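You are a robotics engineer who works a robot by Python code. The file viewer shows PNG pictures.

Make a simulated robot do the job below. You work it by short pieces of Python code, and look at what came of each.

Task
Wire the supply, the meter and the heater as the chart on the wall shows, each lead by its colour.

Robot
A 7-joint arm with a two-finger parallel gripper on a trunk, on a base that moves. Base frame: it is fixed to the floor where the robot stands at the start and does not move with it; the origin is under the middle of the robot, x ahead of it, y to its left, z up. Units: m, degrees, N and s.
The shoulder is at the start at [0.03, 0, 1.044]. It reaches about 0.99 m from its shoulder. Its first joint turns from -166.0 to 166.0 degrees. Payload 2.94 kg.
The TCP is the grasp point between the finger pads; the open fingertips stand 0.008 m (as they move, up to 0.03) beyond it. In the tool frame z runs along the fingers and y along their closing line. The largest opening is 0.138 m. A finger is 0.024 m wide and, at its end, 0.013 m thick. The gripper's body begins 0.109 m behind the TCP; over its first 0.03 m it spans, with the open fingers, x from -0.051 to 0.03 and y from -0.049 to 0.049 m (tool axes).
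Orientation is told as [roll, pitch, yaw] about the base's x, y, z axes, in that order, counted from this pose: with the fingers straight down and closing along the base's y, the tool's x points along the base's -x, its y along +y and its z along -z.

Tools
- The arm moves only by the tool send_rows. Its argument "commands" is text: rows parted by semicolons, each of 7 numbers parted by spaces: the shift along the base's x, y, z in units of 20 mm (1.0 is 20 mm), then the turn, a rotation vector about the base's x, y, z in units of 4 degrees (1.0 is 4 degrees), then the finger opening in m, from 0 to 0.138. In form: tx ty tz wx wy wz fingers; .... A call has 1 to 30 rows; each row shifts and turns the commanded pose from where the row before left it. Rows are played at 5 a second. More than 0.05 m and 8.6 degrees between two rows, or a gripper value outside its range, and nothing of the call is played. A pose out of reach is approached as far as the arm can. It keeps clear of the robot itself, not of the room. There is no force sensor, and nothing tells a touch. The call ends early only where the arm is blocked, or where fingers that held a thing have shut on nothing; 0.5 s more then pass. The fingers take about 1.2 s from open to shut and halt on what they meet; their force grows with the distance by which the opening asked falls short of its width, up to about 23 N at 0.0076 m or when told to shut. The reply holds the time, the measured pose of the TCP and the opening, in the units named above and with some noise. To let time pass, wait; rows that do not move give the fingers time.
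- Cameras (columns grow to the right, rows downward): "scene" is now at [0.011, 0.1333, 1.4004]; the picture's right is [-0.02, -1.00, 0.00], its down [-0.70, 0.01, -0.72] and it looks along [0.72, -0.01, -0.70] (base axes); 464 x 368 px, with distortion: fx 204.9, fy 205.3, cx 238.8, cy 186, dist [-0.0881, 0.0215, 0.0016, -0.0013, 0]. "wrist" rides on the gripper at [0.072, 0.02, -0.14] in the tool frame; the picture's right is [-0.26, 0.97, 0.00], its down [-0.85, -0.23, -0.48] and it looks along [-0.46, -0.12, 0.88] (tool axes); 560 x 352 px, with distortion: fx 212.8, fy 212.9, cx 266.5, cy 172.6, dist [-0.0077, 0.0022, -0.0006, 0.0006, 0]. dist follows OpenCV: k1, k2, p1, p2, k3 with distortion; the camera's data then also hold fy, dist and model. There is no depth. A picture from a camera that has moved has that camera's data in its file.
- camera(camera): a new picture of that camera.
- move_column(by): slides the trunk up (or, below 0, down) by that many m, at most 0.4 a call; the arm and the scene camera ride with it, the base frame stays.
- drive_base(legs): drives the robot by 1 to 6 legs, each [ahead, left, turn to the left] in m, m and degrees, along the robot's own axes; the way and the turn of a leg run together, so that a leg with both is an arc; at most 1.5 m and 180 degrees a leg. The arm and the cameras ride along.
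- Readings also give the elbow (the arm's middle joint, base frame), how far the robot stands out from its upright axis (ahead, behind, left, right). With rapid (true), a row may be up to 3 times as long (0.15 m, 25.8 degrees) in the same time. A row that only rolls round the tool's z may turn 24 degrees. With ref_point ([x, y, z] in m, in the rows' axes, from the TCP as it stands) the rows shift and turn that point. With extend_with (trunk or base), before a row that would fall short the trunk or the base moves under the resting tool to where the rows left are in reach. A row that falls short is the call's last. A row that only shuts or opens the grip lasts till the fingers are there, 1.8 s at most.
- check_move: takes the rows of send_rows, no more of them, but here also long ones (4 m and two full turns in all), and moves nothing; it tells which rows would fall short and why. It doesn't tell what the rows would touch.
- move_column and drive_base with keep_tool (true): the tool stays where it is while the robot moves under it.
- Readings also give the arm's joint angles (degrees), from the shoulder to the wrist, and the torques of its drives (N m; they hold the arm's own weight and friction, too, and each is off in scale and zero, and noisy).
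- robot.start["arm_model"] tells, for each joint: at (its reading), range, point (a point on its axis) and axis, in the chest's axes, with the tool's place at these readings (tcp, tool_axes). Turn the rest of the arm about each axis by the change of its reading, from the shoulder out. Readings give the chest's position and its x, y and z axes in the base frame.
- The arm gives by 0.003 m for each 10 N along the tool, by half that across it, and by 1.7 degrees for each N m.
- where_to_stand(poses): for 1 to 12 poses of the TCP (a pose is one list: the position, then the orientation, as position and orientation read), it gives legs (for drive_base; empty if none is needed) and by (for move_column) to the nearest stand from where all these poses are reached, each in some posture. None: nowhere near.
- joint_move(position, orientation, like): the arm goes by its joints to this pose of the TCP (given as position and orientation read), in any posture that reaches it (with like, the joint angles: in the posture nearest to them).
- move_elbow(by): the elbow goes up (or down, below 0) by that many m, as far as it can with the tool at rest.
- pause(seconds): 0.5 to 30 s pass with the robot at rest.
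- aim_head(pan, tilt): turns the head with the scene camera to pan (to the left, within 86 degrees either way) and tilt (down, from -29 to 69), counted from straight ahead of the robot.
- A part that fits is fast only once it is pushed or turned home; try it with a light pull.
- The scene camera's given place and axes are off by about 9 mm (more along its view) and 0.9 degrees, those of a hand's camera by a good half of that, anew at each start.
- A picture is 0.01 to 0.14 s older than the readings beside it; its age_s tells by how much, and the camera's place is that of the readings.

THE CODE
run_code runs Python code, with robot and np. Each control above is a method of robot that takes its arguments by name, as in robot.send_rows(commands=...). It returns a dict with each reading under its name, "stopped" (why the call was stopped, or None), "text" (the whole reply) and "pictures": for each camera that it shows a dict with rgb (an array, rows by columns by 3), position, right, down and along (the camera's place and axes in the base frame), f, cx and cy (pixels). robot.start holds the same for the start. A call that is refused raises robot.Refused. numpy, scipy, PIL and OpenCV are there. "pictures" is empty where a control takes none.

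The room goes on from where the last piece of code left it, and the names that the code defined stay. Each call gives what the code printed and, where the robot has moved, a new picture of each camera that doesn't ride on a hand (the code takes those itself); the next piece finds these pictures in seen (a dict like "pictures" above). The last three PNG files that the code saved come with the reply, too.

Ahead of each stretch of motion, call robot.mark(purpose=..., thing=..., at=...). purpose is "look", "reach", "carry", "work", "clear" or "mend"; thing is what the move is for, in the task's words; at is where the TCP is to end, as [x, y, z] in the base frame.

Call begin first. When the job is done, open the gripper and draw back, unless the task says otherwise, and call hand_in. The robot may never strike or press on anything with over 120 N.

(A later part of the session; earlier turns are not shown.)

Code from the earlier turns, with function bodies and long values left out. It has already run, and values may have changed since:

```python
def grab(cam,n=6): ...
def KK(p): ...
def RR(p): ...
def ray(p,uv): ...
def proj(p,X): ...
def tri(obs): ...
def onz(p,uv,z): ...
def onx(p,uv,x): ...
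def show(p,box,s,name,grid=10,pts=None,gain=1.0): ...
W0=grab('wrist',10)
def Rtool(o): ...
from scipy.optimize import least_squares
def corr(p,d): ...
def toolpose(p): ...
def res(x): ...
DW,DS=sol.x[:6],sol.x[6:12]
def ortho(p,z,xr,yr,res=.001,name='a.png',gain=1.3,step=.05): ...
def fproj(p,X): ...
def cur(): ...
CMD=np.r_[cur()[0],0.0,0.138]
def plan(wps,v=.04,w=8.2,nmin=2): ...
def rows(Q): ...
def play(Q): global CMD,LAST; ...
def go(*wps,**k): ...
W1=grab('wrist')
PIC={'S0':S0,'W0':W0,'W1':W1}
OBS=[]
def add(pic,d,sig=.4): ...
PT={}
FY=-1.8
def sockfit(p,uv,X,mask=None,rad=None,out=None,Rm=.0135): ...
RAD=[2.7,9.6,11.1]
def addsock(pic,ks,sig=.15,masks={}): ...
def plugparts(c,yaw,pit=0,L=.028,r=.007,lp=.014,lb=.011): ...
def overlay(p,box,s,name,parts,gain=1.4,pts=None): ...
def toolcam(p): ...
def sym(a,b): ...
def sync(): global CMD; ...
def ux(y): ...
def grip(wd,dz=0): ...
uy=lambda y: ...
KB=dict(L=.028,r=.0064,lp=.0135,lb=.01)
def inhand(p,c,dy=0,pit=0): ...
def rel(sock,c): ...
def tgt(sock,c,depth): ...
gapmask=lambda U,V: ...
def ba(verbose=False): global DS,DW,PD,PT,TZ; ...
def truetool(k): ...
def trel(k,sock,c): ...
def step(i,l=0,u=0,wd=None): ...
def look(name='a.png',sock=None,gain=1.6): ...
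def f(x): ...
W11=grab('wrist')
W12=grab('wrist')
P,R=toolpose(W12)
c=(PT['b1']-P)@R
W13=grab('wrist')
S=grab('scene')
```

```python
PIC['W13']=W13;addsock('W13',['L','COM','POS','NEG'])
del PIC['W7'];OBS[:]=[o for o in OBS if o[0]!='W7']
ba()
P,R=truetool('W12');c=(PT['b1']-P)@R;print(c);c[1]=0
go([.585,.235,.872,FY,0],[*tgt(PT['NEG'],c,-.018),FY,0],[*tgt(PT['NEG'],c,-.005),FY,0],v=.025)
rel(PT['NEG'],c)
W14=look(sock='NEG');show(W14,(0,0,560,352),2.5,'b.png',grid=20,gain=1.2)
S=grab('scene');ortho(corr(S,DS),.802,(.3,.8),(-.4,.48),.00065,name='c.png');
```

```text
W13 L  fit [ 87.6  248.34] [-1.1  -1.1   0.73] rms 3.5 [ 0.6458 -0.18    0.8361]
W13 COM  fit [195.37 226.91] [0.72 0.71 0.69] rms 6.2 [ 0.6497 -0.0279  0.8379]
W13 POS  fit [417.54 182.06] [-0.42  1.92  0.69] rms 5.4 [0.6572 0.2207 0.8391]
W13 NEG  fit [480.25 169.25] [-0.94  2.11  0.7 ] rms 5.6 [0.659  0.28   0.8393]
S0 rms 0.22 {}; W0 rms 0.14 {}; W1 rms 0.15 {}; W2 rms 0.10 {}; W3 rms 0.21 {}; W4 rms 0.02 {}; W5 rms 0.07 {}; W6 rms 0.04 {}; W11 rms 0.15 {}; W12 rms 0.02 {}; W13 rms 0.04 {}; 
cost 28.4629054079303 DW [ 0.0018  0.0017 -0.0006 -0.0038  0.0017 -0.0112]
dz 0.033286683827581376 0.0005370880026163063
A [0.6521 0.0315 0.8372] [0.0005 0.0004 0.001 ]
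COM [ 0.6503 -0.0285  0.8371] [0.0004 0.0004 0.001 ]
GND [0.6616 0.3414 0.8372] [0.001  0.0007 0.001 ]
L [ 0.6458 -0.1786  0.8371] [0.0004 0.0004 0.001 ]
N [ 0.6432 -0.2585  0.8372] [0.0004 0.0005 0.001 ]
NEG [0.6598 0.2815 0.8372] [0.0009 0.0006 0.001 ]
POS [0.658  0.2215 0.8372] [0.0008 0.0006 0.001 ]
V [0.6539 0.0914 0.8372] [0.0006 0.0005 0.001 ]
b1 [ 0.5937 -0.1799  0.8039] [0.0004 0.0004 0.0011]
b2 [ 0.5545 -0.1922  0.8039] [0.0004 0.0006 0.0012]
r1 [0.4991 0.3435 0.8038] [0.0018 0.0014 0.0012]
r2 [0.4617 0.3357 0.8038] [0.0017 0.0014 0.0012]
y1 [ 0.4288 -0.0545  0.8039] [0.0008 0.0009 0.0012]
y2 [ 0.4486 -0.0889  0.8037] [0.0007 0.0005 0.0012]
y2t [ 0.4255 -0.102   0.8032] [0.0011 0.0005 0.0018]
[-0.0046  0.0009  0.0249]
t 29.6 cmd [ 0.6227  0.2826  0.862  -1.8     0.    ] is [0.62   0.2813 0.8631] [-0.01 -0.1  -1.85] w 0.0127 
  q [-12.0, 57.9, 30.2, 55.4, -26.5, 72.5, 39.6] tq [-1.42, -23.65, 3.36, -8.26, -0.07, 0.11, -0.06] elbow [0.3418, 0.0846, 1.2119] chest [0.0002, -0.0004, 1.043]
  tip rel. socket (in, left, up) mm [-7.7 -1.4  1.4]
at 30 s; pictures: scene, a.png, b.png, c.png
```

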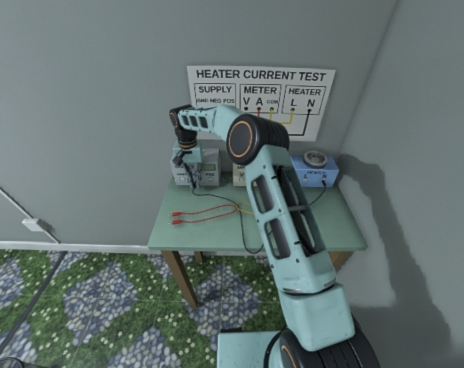

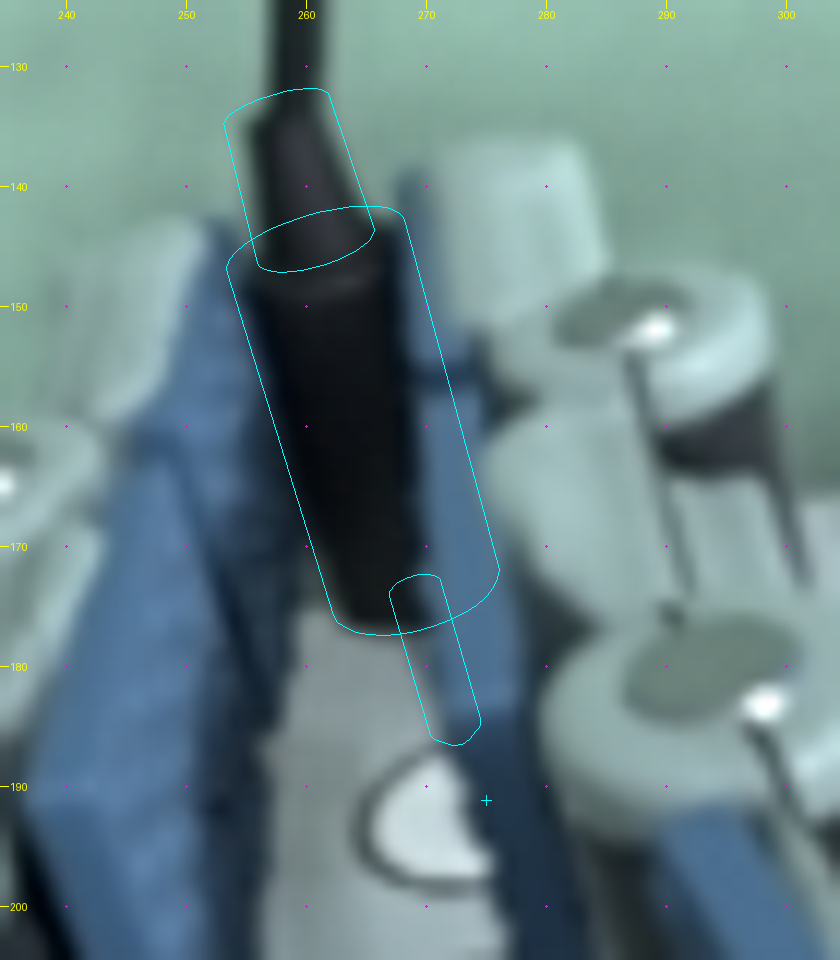

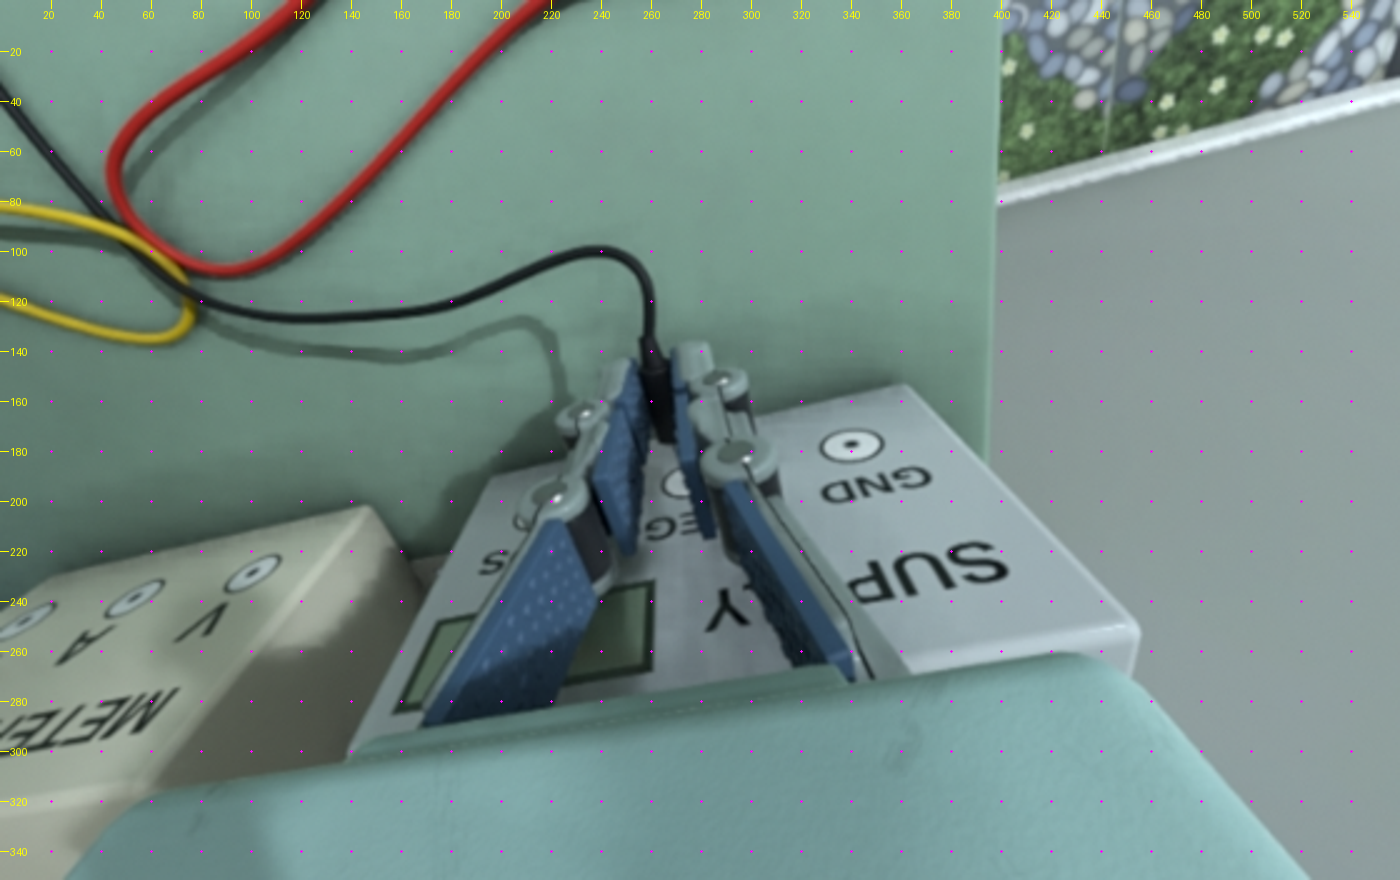

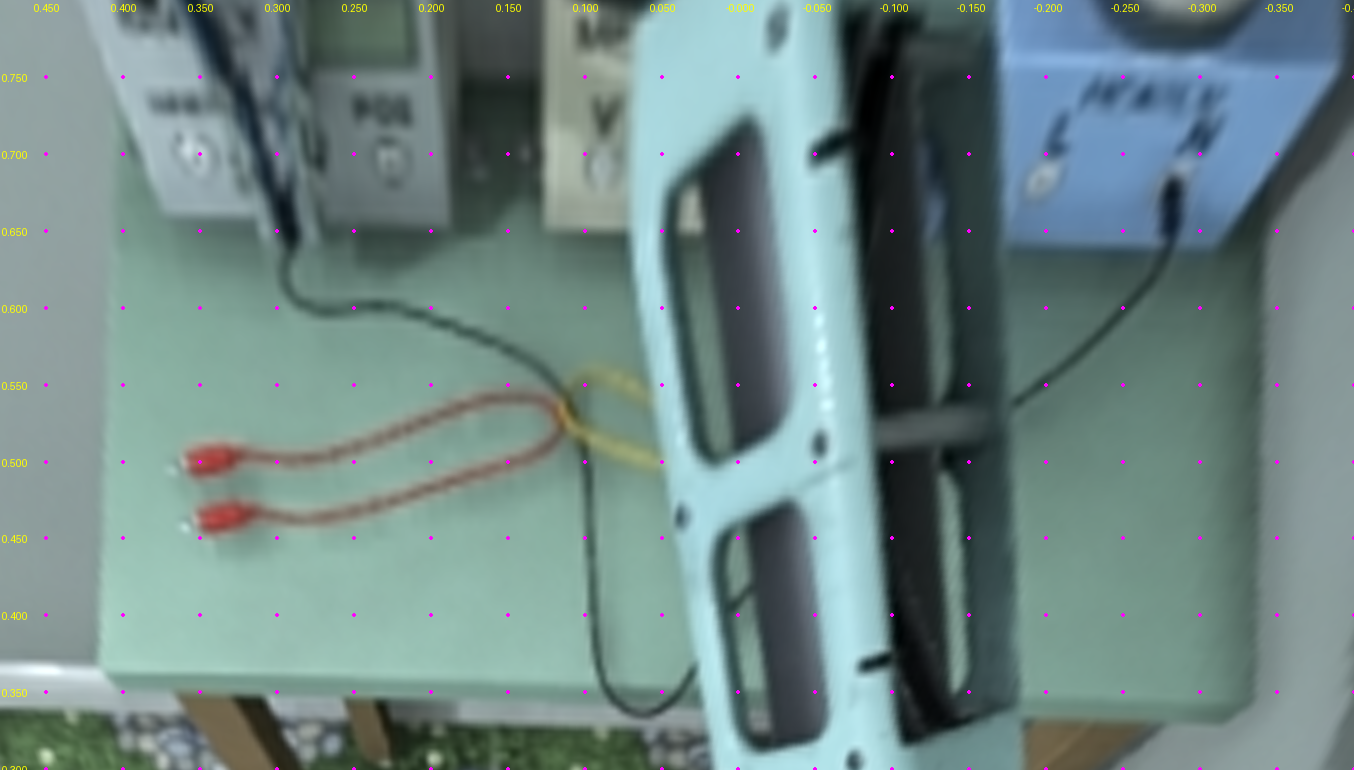

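```python
PIC['W14']=W14;addsock('W14',['GND','V','A']);addsock('W14',['NEG'],.25,masks={'NEG':gapmask})
ba();r=trel('W14','NEG',c)
```

```text
W14 GND  fit [339.98 177.56] [-0.06  0.77  0.7 ] rms 5.2 [0.6616 0.3413 0.8379]
W14 V  fit [100.81 228.74] [2.2  0.31 0.78] rms 5.3 [0.654  0.0936 0.8375]
W14 A  fit [ 53.68 238.76] [2.62 0.1  0.72] rms 3.5 [0.6522 0.0341 0.8373]
W14 NEG  fit [275.44 191.44] [0.38 0.59 0.63] rms 4.3 [0.6598 0.2818 0.8378]
S0 rms 0.22 {}; W0 rms 0.14 {}; W1 rms 0.15 {}; W2 rms 0.10 {}; W3 rms 0.20 {}; W4 rms 0.02 {}; W5 rms 0.07 {}; W6 rms 0.03 {}; W11 rms 0.14 {}; W12 rms 0.02 {}; W13 rms 0.04 {}; W14 rms 0.02 {}; 
cost 30.20195900010838 DW [ 0.002   0.0016 -0.0006 -0.004   0.0006 -0.0108]
dz 0.033245676714416916 0.0005345686631066834
A [0.6524 0.0315 0.8369] [0.0004 0.0004 0.001 ]
COM [ 0.6505 -0.0285  0.8369] [0.0004 0.0004 0.001 ]
GND [0.6622 0.3414 0.8369] [0.0007 0.0005 0.001 ]
L [ 0.6459 -0.1787  0.8369] [0.0003 0.0004 0.001 ]
N [ 0.6433 -0.2587  0.8369] [0.0004 0.0005 0.001 ]
NEG [0.6603 0.2814 0.8369] [0.0006 0.0005 0.001 ]
POS [0.6584 0.2215 0.8369] [0.0006 0.0004 0.001 ]
V [0.6543 0.0914 0.8369] [0.0004 0.0004 0.001 ]
b1 [ 0.5937 -0.18    0.8037] [0.0004 0.0004 0.0011]
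b2 [ 0.5545 -0.1922  0.8037] [0.0004 0.0006 0.0012]
r1 [0.4994 0.3436 0.8037] [0.0017 0.0014 0.0012]
r2 [0.4621 0.3358 0.8037] [0.0016 0.0013 0.0012]
y1 [ 0.4288 -0.0544  0.8037] [0.0008 0.0008 0.0012]
y2 [ 0.4486 -0.0888  0.8036] [0.0006 0.0005 0.0012]
y2t [ 0.4255 -0.1018  0.8032] [0.0011 0.0005 0.0018]
  seen tip rel. socket (in, left, up) mm [-7.  -0.9  0.9]
at 30 s; pictures: none, as the robot has not moved
```

```python
import io,contextlib
def seenrel(sock,others,half=False,name='a.png',gain=1.6):
    p=look(name,sock,gain);ob=[]
    with contextlib.redirect_stdout(io.StringIO()) as f:
        for k in others:ob.append((k,sockfit(p,fproj(corr(p,DW),PT[k])[0],PT[k],rad=RAD),.15))
        if half:ob.append((sock,sockfit(p,fproj(corr(p,DW),PT[sock])[0],PT[sock],rad=RAD,mask=gapmask),.25))
    s=least_squares(lambda d:np.r_[np.ravel([(fproj(corr(p,DW+d),PT[k])[0]-uv)/sg for k,uv,sg in ob]),d[:3]/.0005,d[3:]/.0018],np.zeros(6),x_scale=.001)
    cc=corr(p,DW+s.x);t=corr(toolcam(p),DW);R=RR(cc)@RR(t).T;P=cc['position']-R@t['position']
    d=P+R@(c+[-.0275,0,0])-PT[sock];r=np.array([d@ux(FY),d@uy(FY),d[2]]);print('  seen tip (in, left, up) mm',np.round(r*1e3,1),'cost %.1f'%s.cost);return r
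robot.mark(purpose='work',thing='black lead plug into supply NEG',at=tgt(PT['NEG'],c,.0137).tolist())
go(step(.003,.0011,-.0009),step(.012,.0011,-.0009),v=.005)
rel(PT['NEG'],c);seenrel('NEG',['GND','V','A'])
```

```text
t 31.4 cmd [ 0.6348  0.2833  0.8611 -1.8     0.    ] is [0.6312 0.2829 0.8629] [-0.21 -0.1  -1.98] w 0.0127 
  q [-13.0, 60.1, 29.7, 50.6, -26.7, 74.7, 38.5] tq [-1.6, -23.65, 2.96, -8.8, -0.18, -1.54, -0.19] elbow [0.3446, 0.0893, 1.1956] chest [-0.0021, 0.0004, 1.0438]
  tip rel. socket (in, left, up) mm [3.  0.4 1.2]
  seen tip (in, left, up) mm [3.5 0.1 0.8] cost 1.1
at 31 s; pictures: scene, a.png
```

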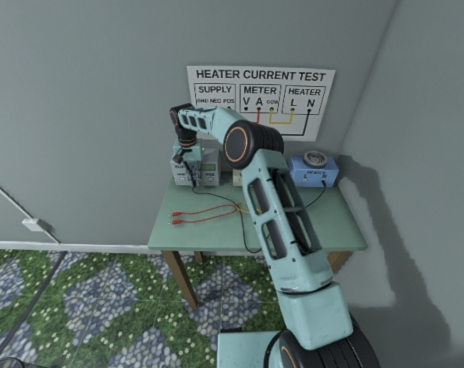

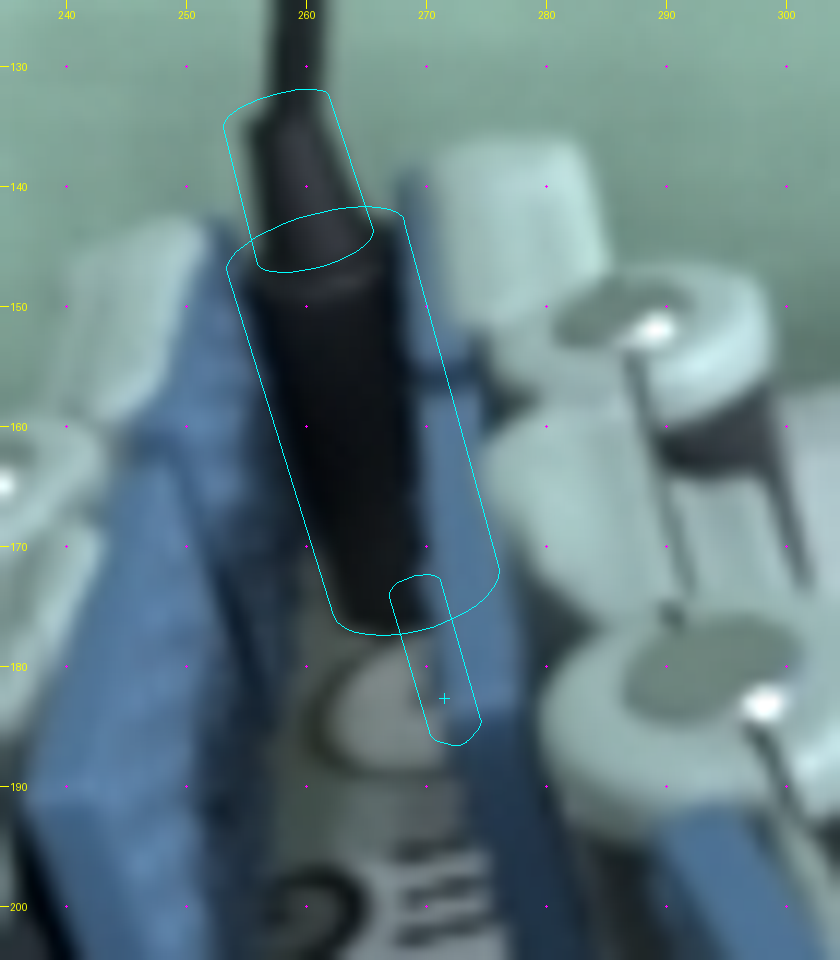

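```python
go(step(.0155),v=.005)
rel(PT['NEG'],c);seenrel('NEG',['GND','V','A'],gain=2.2)
```

```text
t 32.7 cmd [ 0.6502  0.2829  0.8611 -1.8     0.    ] is [0.6412 0.2817 0.8629] [-0.41  0.57 -1.9 ] w 0.0127 
  q [-14.2, 63.2, 29.4, 44.2, -26.6, 78.2, 36.6] tq [0.32, -24.97, 1.62, -12.55, -1.53, -4.78, -0.24] elbow [0.3488, 0.0986, 1.177] chest [-0.0013, -0.0005, 1.0438]
  tip rel. socket (in, left, up) mm [12.7 -0.6  0.8]
  seen tip (in, left, up) mm [12.8 -0.   0.8] cost 0.8
at 33 s; pictures: scene, a.png
```

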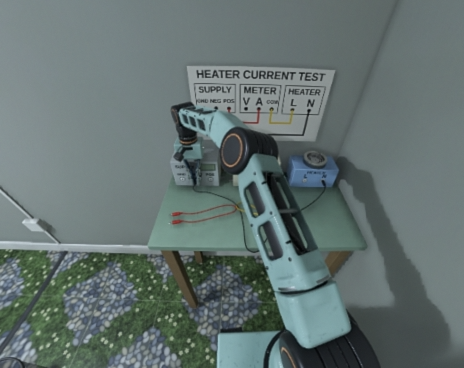

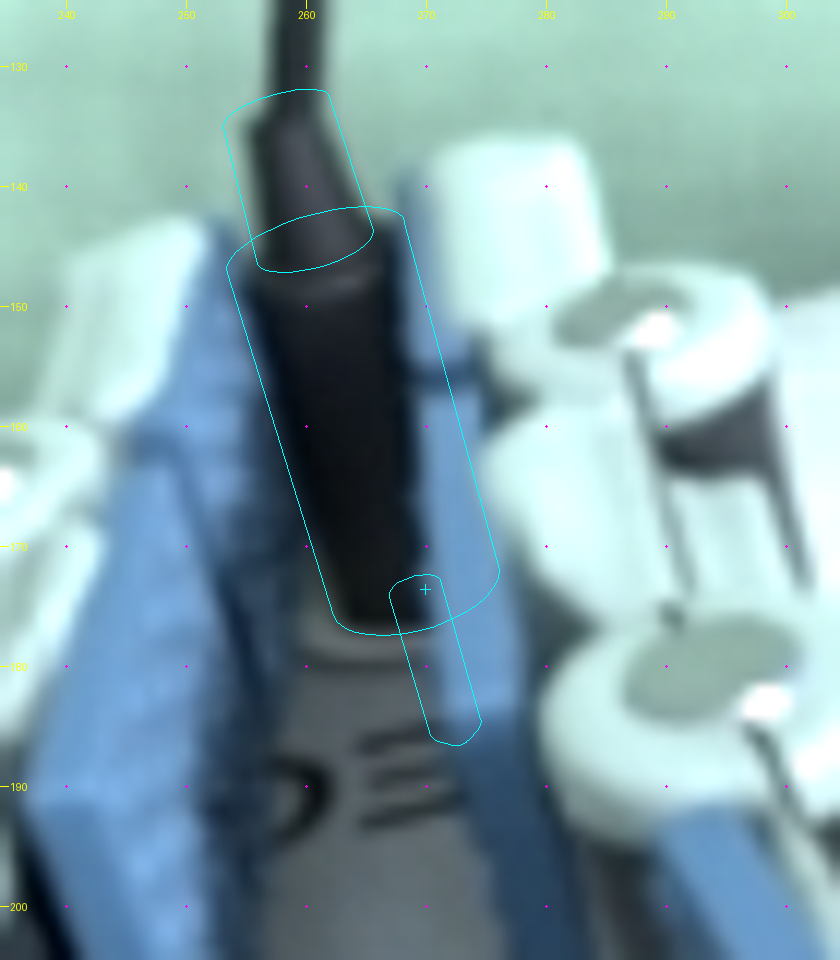

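```python
go(step(-.0098),v=.006)
rel(PT['NEG'],c);seenrel('NEG',['GND','V','A'],gain=2.2)
w=corr(W0,DW+PD['W0'])
for a,b in [((311.5,148),(326.5,141)),((306.5,135.2),(317,130))]:
    a=onz(w,a,.8037);b=onz(w,b,.8037);print(a,b,np.degrees(np.arctan2(*(b-a)[1::-1])))
```

```text
t 33.8 cmd [ 0.6404  0.2832  0.8611 -1.8     0.    ] is [0.6405 0.2819 0.8626] [-0.04 -0.61 -1.91] w 0.0127 
  q [-13.4, 61.2, 29.3, 48.3, -26.7, 75.2, 37.7] tq [-3.02, -22.25, 3.87, -6.38, 0.71, 0.51, -0.08] elbow [0.3452, 0.0896, 1.1891] chest [0.0002, -0.001, 1.0429]
  tip rel. socket (in, left, up) mm [12.6 -0.3  1.1]
  seen tip (in, left, up) mm [12.7 -0.1  1.1] cost 0.3
[0.5029 0.3291 0.8037] [0.4933 0.3693 0.8037] 103.32710543782828
[0.4652 0.3221 0.8037] [0.4584 0.3498 0.8037] 103.90441123870741
at 34 s; pictures: scene, a.png
```

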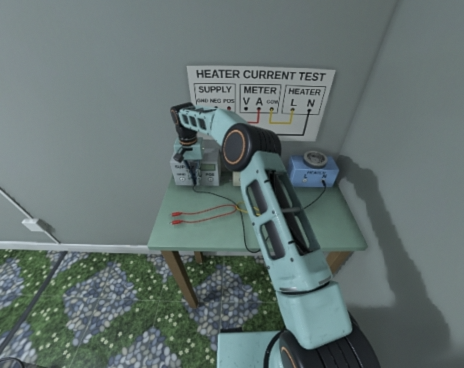

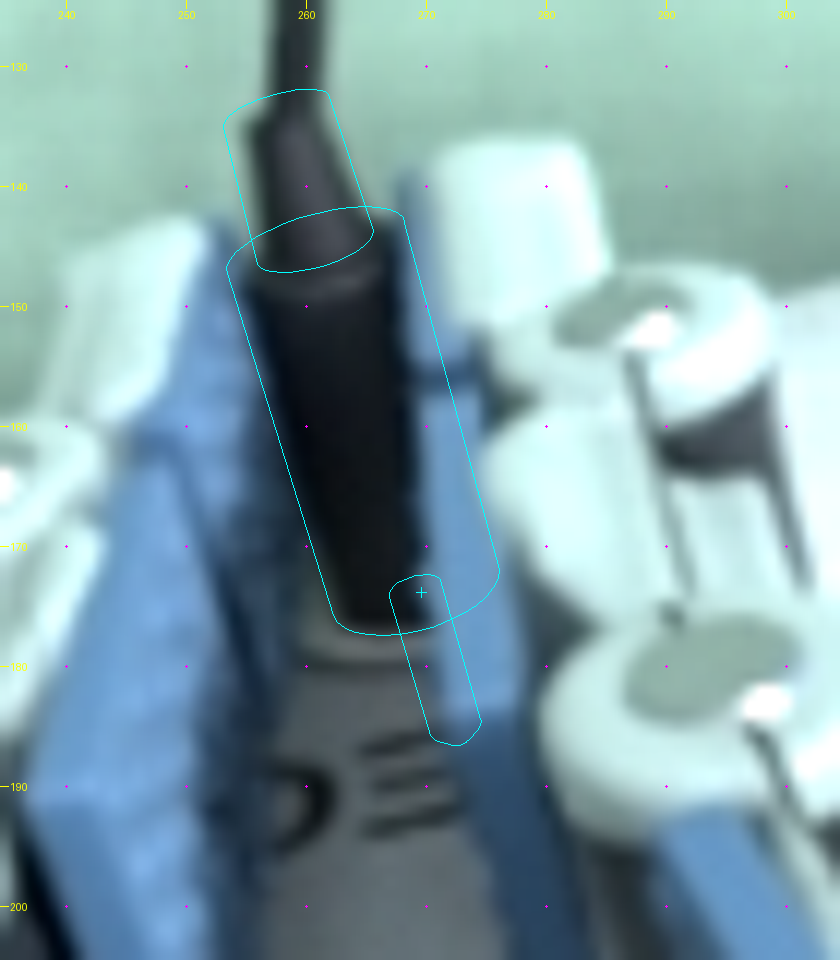

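```python
robot.mark(purpose='clear',thing='black lead plug in supply NEG',at=step(-.006,0,.025)[:3])
a=np.array(step(.001,wd=.024));play(np.array([CMD,a,a]))
g=PT['r1']-.0045*ux(103.5)
robot.mark(purpose='reach',thing='red lead, first plug',at=[g[0],g[1],.8285])
Q=plan([step(-.006,0,.026),[.56,.31,.895,50,.026],[g[0],g[1],.858,103.5,.026]],v=.025)
print(len(Q),robot.check_move(commands=rows(Q))['text'])
play(Q)
W15=grab('wrist');PIC['W15']=W15
overlay(W15,(205,95,325,195),10,'a.png',plugparts(PT['r1'],103.5,**KB)+plugparts(PT['r2'],103.5,**KB),gain=1.2)
show(W15,(0,0,560,352),2.5,'b.png',grid=20,gain=1.2)
```

```text
t 34.5 cmd [ 0.6414  0.2831  0.8611 -1.8     0.024 ] is [0.64   0.2825 0.8611] [-0.11 -0.01 -1.86] w 0.0234 
  q [-13.6, 61.6, 29.4, 47.5, -26.5, 75.9, 37.5] tq [-1.11, -23.72, 3.45, -8.28, -0.06, 0.17, -0.14] elbow [0.3498, 0.0908, 1.1894] chest [-0.0001, -0.0008, 1.0429]
18 every row is in reach
t 38.4 cmd [  0.5005   0.3392   0.858  103.5      0.026 ] is [0.4996 0.3385 0.8583] [ -0.21   0.11 103.7 ] w 0.0234 
  q [-5.4, 52.7, 51.6, 81.2, -43.0, 66.7, -40.6] tq [-0.44, -19.14, 5.96, -6.73, -0.19, 0.01, -0.13] elbow [0.3227, 0.0573, 1.2463] chest [-0.0001, -0.0008, 1.0432]
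at 38 s; pictures: scene, a.png, b.png
```

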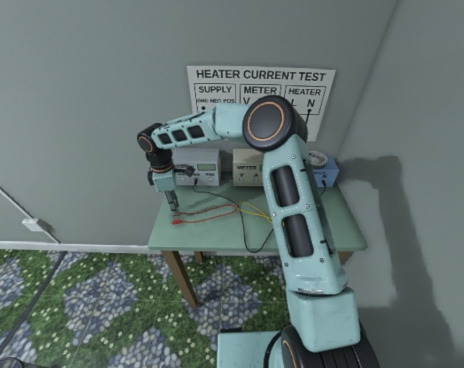

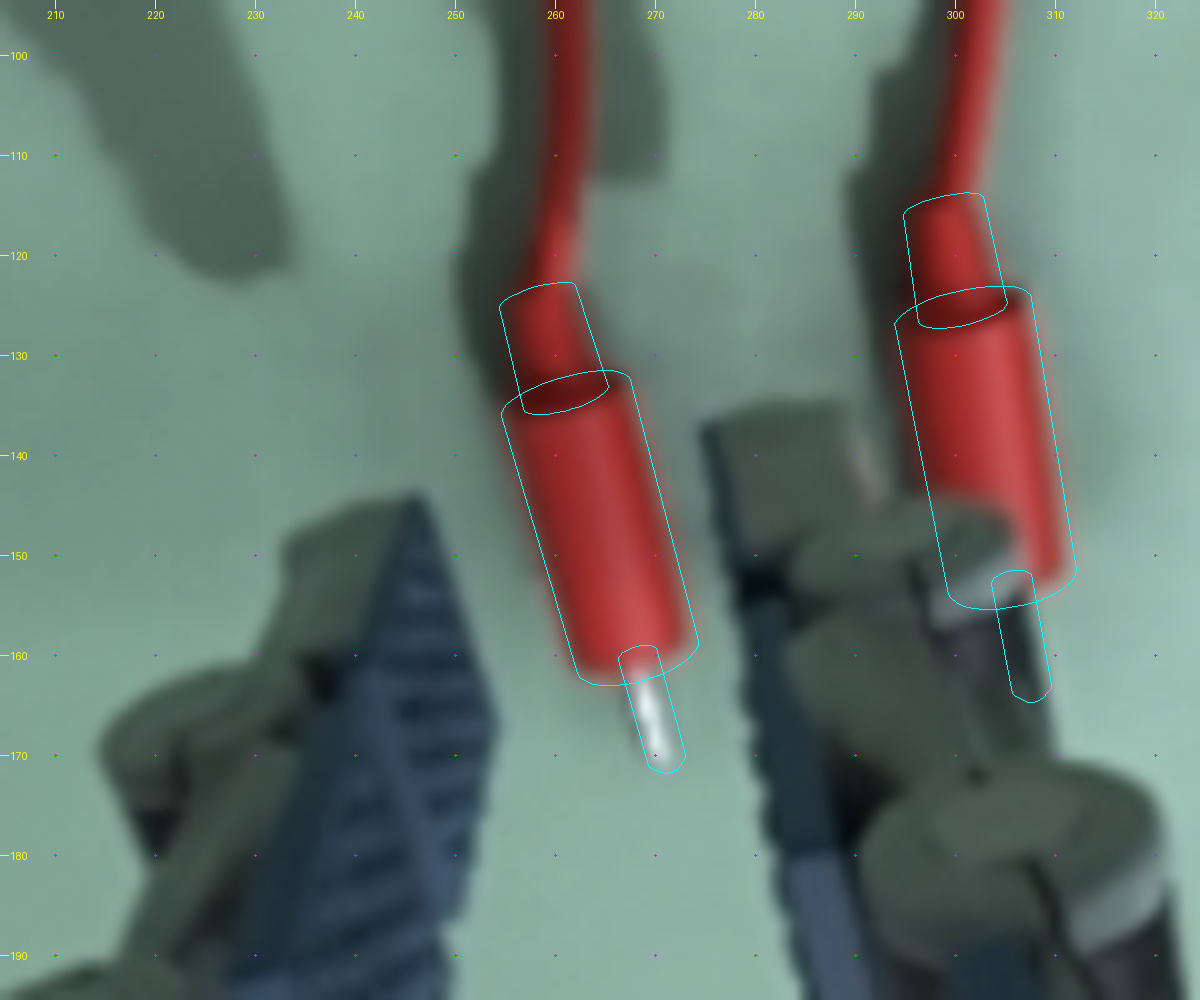

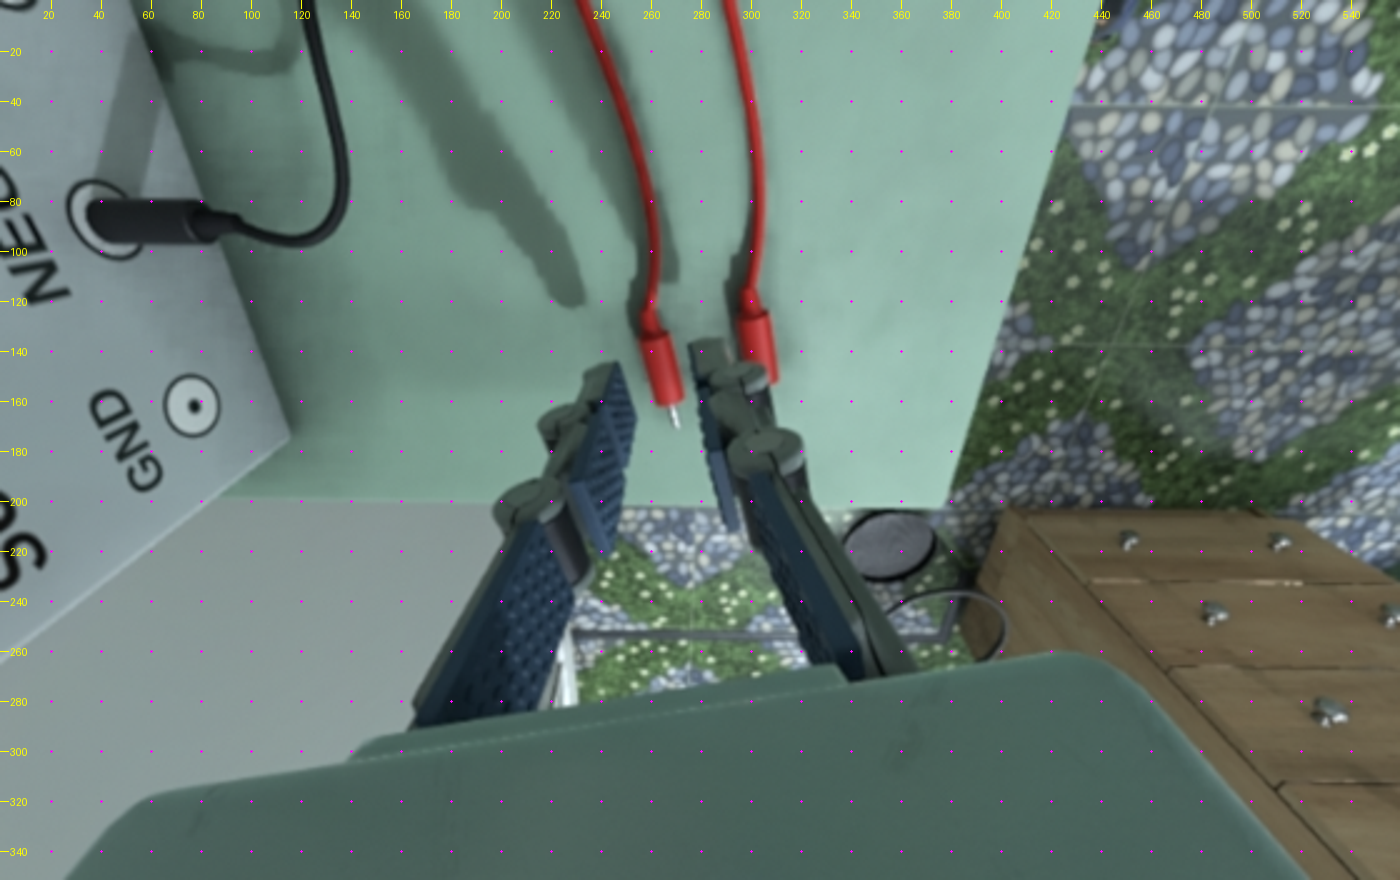

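```python
uv=fproj(corr(W15,DW),PT['r1'])[0]+[-.5,-.6];add('W15',{'r1':uv,'r2':fproj(corr(W15,DW),PT['r2'])[0]+[-.6,-.7]});addsock('W15',['GND'])
pl=onz(corr(W15,DW),uv,.8037);g=pl-.0045*ux(103.5);off=cur()[0]-CMD[:3];print(pl,off)
go([g[0]-off[0],g[1]-off[1],.8285,103.5,.018],v=.015)
```

```text
W15 GND  fit [ 76.93 161.95] [ 0.83 -1.58  0.66] rms 5.1 [0.6622 0.3422 0.8353]
[0.4999 0.343  0.8037] [-0.0008 -0.0007  0.0003]
t 39.6 cmd [  0.5017   0.3393   0.8285 103.5      0.018 ] is [0.4998 0.3393 0.8302] [ -0.27   0.07 103.49] w 0.0185 
  q [-5.5, 55.5, 51.1, 81.8, -45.6, 64.5, -39.2] tq [-1.08, -19.16, 5.58, -5.76, -0.13, -0.05, -0.14] elbow [0.3332, 0.0537, 1.2281] chest [-0.0002, -0.0009, 1.0433]
at 40 s; pictures: scene
```

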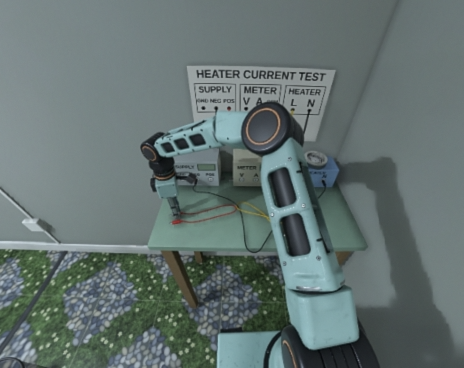

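```python
W16=grab('wrist');PIC['W16']=W16;addsock('W16',['GND'])
overlay(W16,(225,115,325,195),10,'b.png',plugparts(PT['r1'],103.5,**KB)+plugparts(PT['r2'],103.5,**KB),gain=1.2)
grip(0)
W17=grab('wrist');PIC['W17']=W17;addsock('W17',['GND'])
ba()
P,R=truetool('W17');c=(PT['r1']-P)@R;print(c,P);c[1]=0
overlay(W17,(240,125,295,195),14,'a.png',inhand(W17,c),gain=1.5)
```

```text
W16 GND  fit [ 46.54 179.12] [ 1.17 -0.35  0.67] rms 5.3 [0.6622 0.3425 0.8366]
t 40.3 cmd [  0.5017   0.3393   0.8285 103.5      0.    ] is [0.4997 0.3393 0.8301] [ -0.27   0.07 103.49] w 0.0131 
  q [-5.5, 55.5, 51.1, 81.9, -45.6, 64.4, -39.2] tq [-1.32, -19.94, 5.72, -6.39, -0.08, 0.08, -0.09] elbow [0.3332, 0.0537, 1.2281] chest [-0.0001, -0.0008, 1.0433]
W17 GND  fit [ 45.61 179.48] [1.11 0.17 0.68] rms 5.2 [0.6622 0.3425 0.8371]
S0 rms 0.22 {}; W0 rms 0.18 {}; W1 rms 0.14 {}; W2 rms 0.10 {}; W3 rms 0.21 {}; W4 rms 0.02 {}; W5 rms 0.07 {}; W6 rms 0.04 {}; W11 rms 0.13 {}; W12 rms 0.02 {}; W13 rms 0.04 {}; W14 rms 0.03 {}; W15 rms 0.05 {}; W16 rms 0.01 {}; W17 rms 0.02 {}; 
cost 33.028462594942596 DW [ 0.0021  0.0015 -0.0009 -0.0043  0.0004 -0.0109]
dz 0.03340079994734757 0.0005236577274161255
A [0.6523 0.0317 0.8369] [0.0004 0.0003 0.001 ]
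COM [ 0.6505 -0.0283  0.8369] [0.0004 0.0003 0.001 ]
GND [0.662  0.3418 0.8369] [0.0005 0.0004 0.001 ]
L [ 0.6459 -0.1785  0.8369] [0.0003 0.0003 0.001 ]
N [ 0.6434 -0.2587  0.8369] [0.0004 0.0004 0.001 ]
NEG [0.6601 0.2818 0.8369] [0.0005 0.0003 0.001 ]
POS [0.6583 0.2218 0.8369] [0.0005 0.0003 0.001 ]
V [0.6542 0.0917 0.8369] [0.0004 0.0003 0.001 ]
b1 [ 0.5937 -0.1799  0.8035] [0.0004 0.0004 0.0011]
b2 [ 0.5544 -0.1922  0.8035] [0.0004 0.0006 0.0012]
r1 [0.5003 0.3435 0.8034] [0.0006 0.0006 0.0012]
r2 [0.4629 0.3356 0.8033] [0.0006 0.0006 0.0012]
y1 [ 0.4287 -0.0542  0.8035] [0.0008 0.0008 0.0012]
y2 [ 0.4484 -0.0886  0.8034] [0.0006 0.0005 0.0011]
y2t [ 0.4254 -0.1017  0.8032] [0.001  0.0005 0.0018]
[-0.0043 -0.0016  0.0264] [0.4996 0.3389 0.8298]
at 40 s; pictures: scene, b.png, a.png
```

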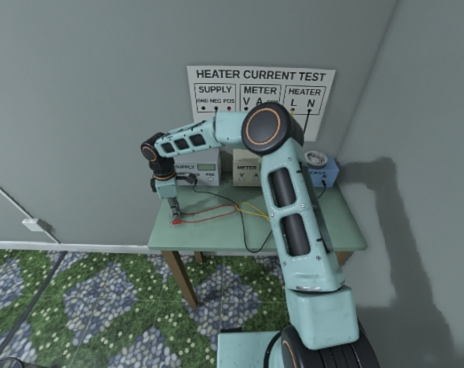

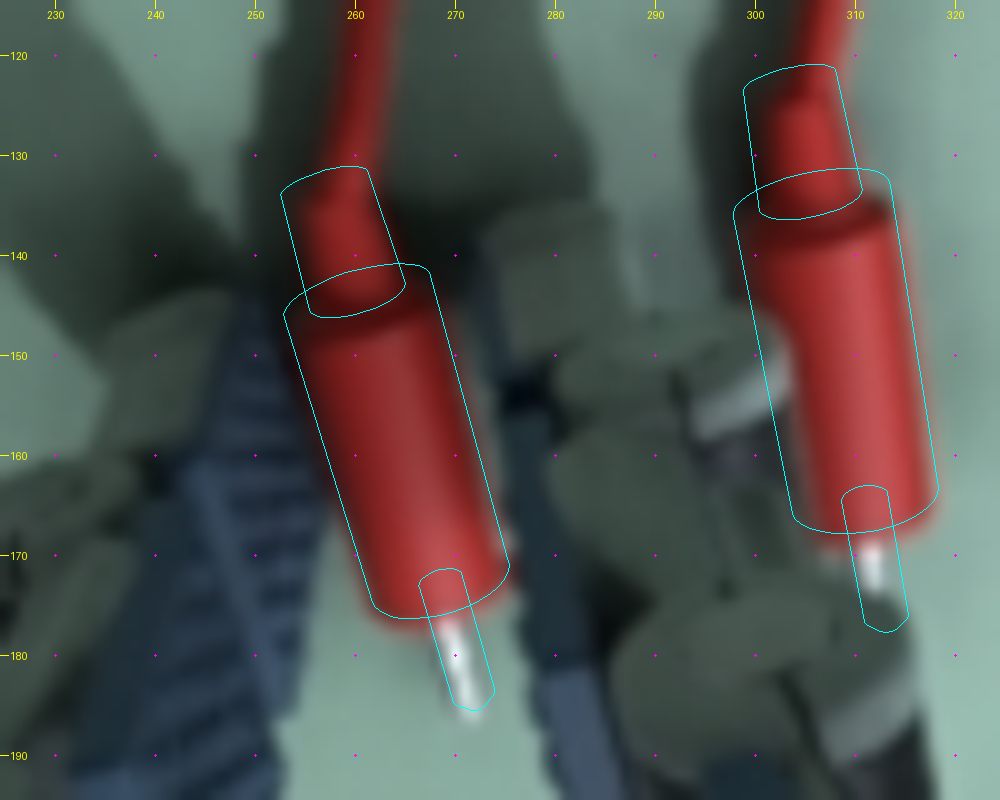

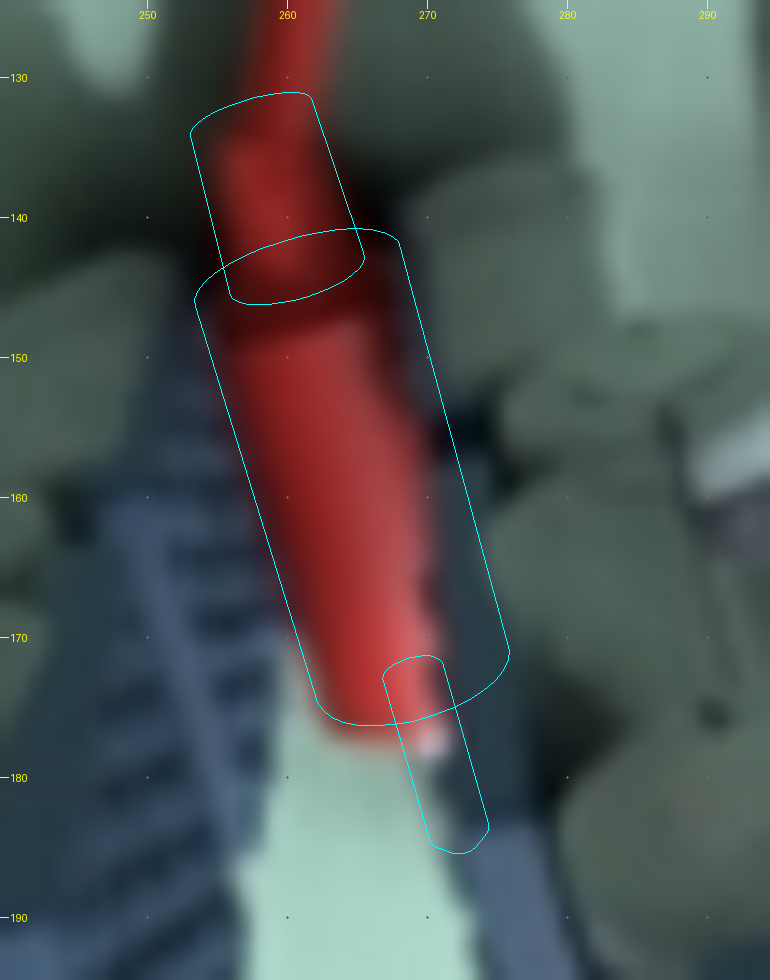

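```python
add('W16',{'r1':(264.9,160.6),'r2':(309.2,151.6)},.4)
ba()
P,R=truetool('W16');c=(PT['r1']-P)@R;print(c,P);c[1]=0
overlay(W17,(240,125,295,195),14,'a.png',inhand(W17,c),gain=1.5)
```

```text
S0 rms 0.22 {}; W0 rms 0.15 {}; W1 rms 0.14 {}; W2 rms 0.10 {}; W3 rms 0.20 {}; W4 rms 0.02 {}; W5 rms 0.06 {}; W6 rms 0.03 {}; W11 rms 0.15 {}; W12 rms 0.02 {}; W13 rms 0.04 {}; W14 rms 0.03 {}; W15 rms 0.27 {}; W16 rms 0.23 {}; W17 rms 0.02 {}; 
cost 38.43846147623418 DW [ 0.0021  0.0015 -0.0009 -0.0042  0.0005 -0.0111]
dz 0.0332459308245725 0.0005192691019480008
A [0.6523 0.0317 0.8369] [0.0004 0.0003 0.001 ]
COM [ 0.6504 -0.0283  0.8369] [0.0004 0.0003 0.001 ]
GND [0.6619 0.3418 0.837 ] [0.0005 0.0004 0.001 ]
L [ 0.6459 -0.1785  0.837 ] [0.0003 0.0003 0.001 ]
N [ 0.6433 -0.2586  0.837 ] [0.0004 0.0004 0.001 ]
NEG [0.66   0.2818 0.837 ] [0.0005 0.0004 0.001 ]
POS [0.6582 0.2218 0.837 ] [0.0005 0.0003 0.001 ]
V [0.6541 0.0917 0.8369] [0.0004 0.0003 0.001 ]
b1 [ 0.5937 -0.1798  0.8037] [0.0004 0.0004 0.0011]
b2 [ 0.5544 -0.1921  0.8038] [0.0004 0.0006 0.0012]
r1 [0.4997 0.344  0.8037] [0.0005 0.0006 0.0012]
r2 [0.4621 0.3361 0.8038] [0.0005 0.0006 0.0012]
y1 [ 0.4287 -0.0542  0.8038] [0.0008 0.0008 0.0012]
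y2 [ 0.4484 -0.0886  0.8037] [0.0006 0.0005 0.0011]
y2t [ 0.4254 -0.1017  0.8033] [0.001  0.0005 0.0018]
[-0.0053 -0.0005  0.0258] [0.5003 0.3388 0.8295]
at 40 s; pictures: a.png
```

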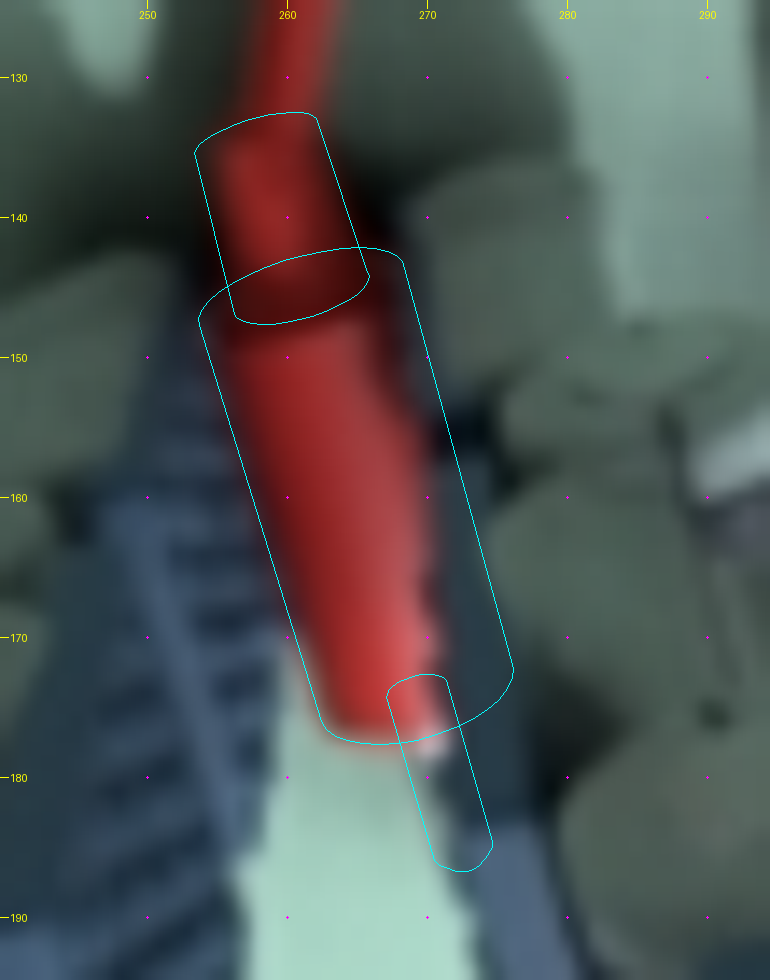

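```python
robot.mark(purpose='carry',thing='red lead plug to supply POS',at=tgt(PT['POS'],c,.0135).tolist())
off=np.array([-.0015,-.0003,.0007])
go([.503,.333,.858,96,0],[.555,.255,.882,35,0],[*(tgt(PT['POS'],c,-.022)-off+[0,0,.002]),FY,0],[*(tgt(PT['POS'],c,-.005)-off),FY,0],v=.025)
rel(PT['POS'],c);r=seenrel('POS',['GND','V','A','COM'],half=True)
W18=grab('wrist');show(W18,(0,0,560,352),2.5,'b.png',grid=20,gain=1.2)
```

```text
t 44.2 cmd [ 0.6219  0.2233  0.8621 -1.8     0.    ] is [0.6202 0.2235 0.8638] [ 0.14 -0.33 -1.68] w 0.0131 
  q [-4.7, 53.2, 30.9, 65.1, -26.4, 67.9, 36.5] tq [-1.2, -21.63, 3.26, -8.17, -0.04, 0.15, -0.09] elbow [0.3355, 0.0453, 1.2384] chest [-0.0002, -0.0008, 1.0429]
  tip rel. socket (in, left, up) mm [-5.1  0.6  1.2]
  seen tip (in, left, up) mm [-5.2  0.   0.1] cost 3.9
at 44 s; pictures: scene, a.png, b.png
```

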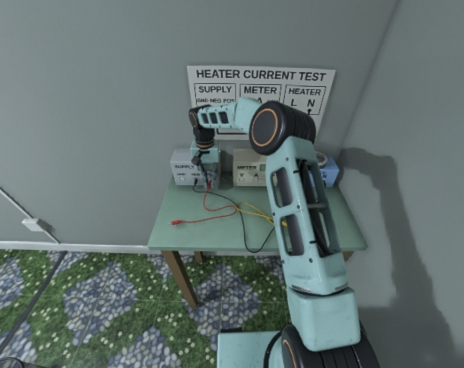

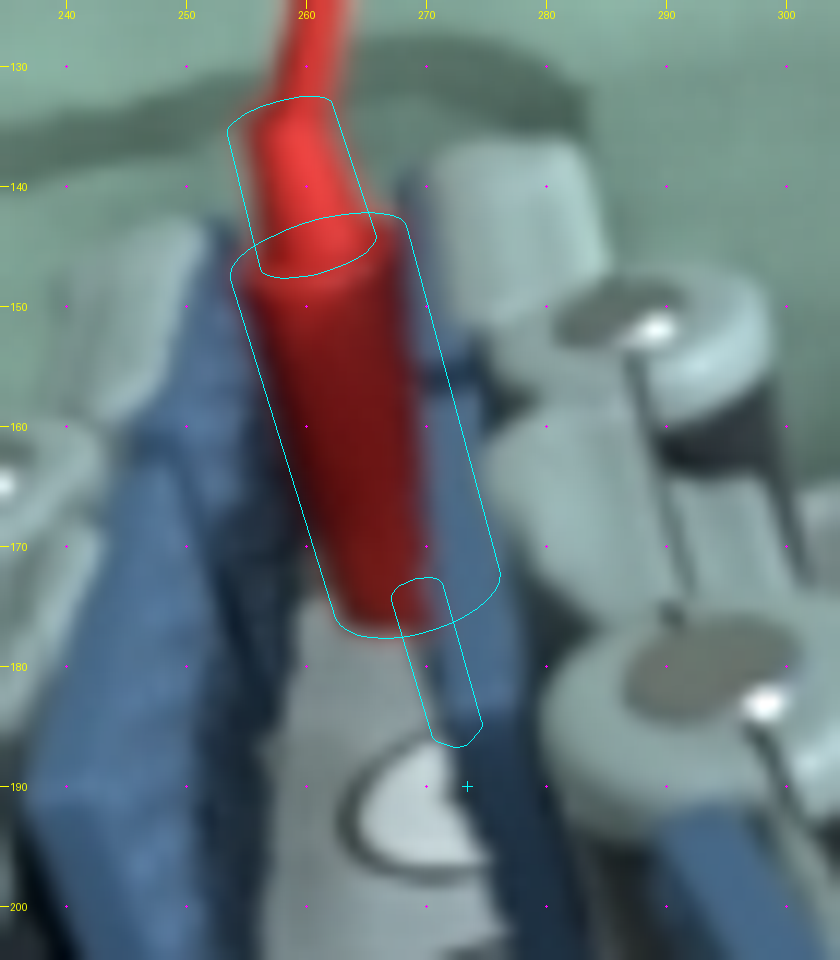

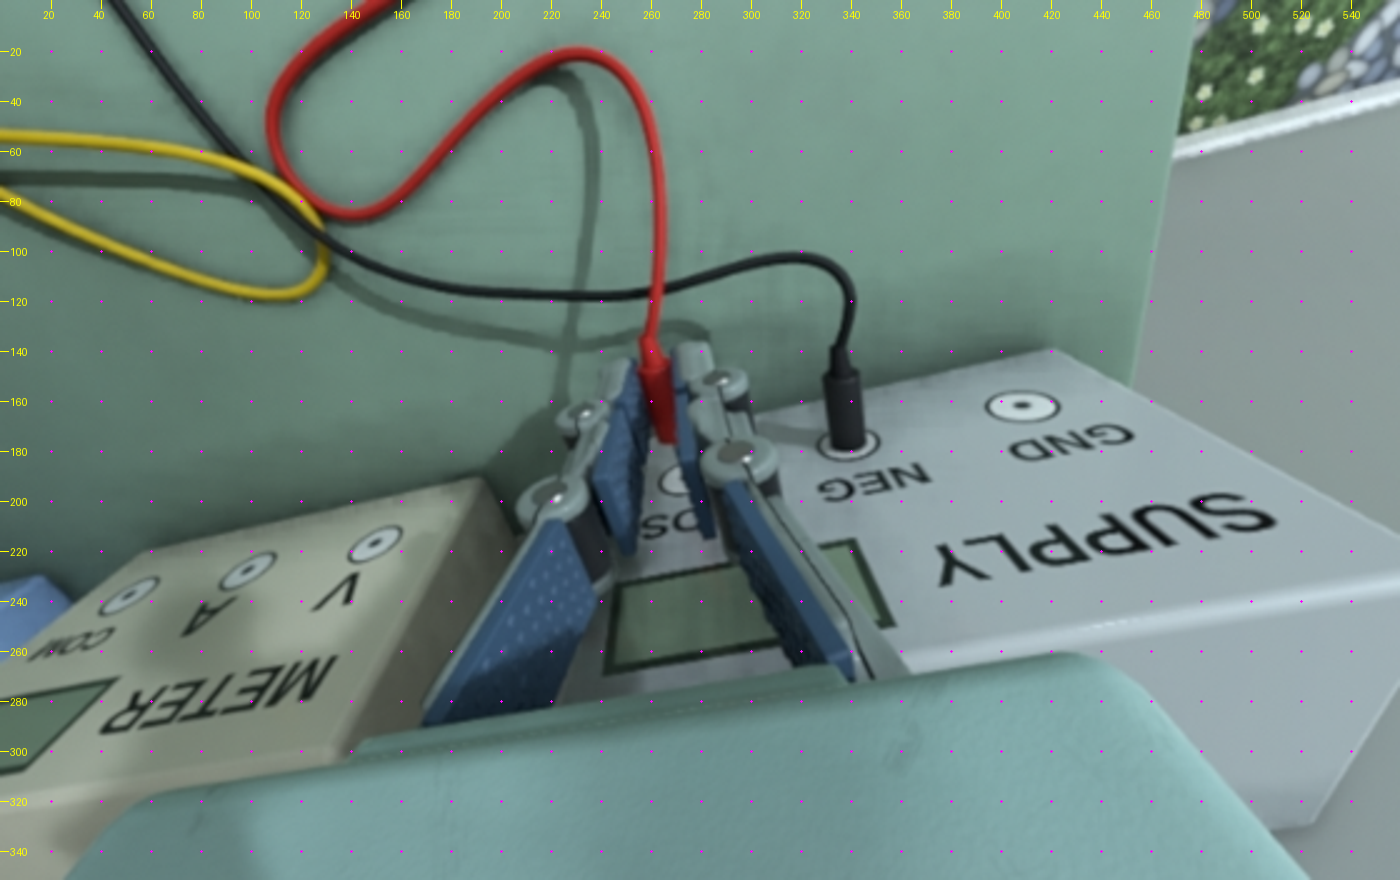

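```python
robot.mark(purpose='work',thing='red lead plug into supply POS',at=tgt(PT['POS'],c,.0135).tolist())
go(step(.011),v=.005)
rel(PT['POS'],c);r=seenrel('POS',['GND','V','A','COM'],name='b.png')
if r[0]>.003 and LAST['joint torques'][5]>-2.3:
    go(step(.019-r[0]),v=.005)
    rel(PT['POS'],c);r=seenrel('POS',['GND','V','A','COM'],gain=2)
```

```text
t 45.4 cmd [ 0.6329  0.223   0.8621 -1.8     0.    ] is [0.6304 0.2214 0.8621] [-0.08  0.05 -1.68] w 0.0131 
  q [-5.4, 55.2, 30.6, 61.1, -26.4, 70.1, 35.4] tq [-2.23, -23.92, 3.38, -10.04, -0.21, -1.26, -0.13] elbow [0.3386, 0.0471, 1.2255] chest [-0.0002, -0.0009, 1.0429]
  tip rel. socket (in, left, up) mm [ 5.  -1.3 -0.7]
  seen tip (in, left, up) mm [ 3.7 -0.2 -0.7] cost 4.4
t 46.8 cmd [ 0.6482  0.2225  0.8621 -1.8     0.    ] is [0.6393 0.2219 0.8624] [-0.23  0.8  -1.69] w 0.0131 
  q [-6.4, 57.8, 30.2, 55.7, -26.2, 73.2, 33.9] tq [-0.74, -25.27, 3.2, -13.5, -1.4, -4.76, -0.18] elbow [0.3483, 0.0546, 1.2093] chest [-0.0016, -0.0004, 1.0437]
  tip rel. socket (in, left, up) mm [13.5 -0.6 -0.8]
  seen tip (in, left, up) mm [13.9 -0.1 -0.7] cost 0.7
at 47 s; pictures: scene, b.png, a.png
```

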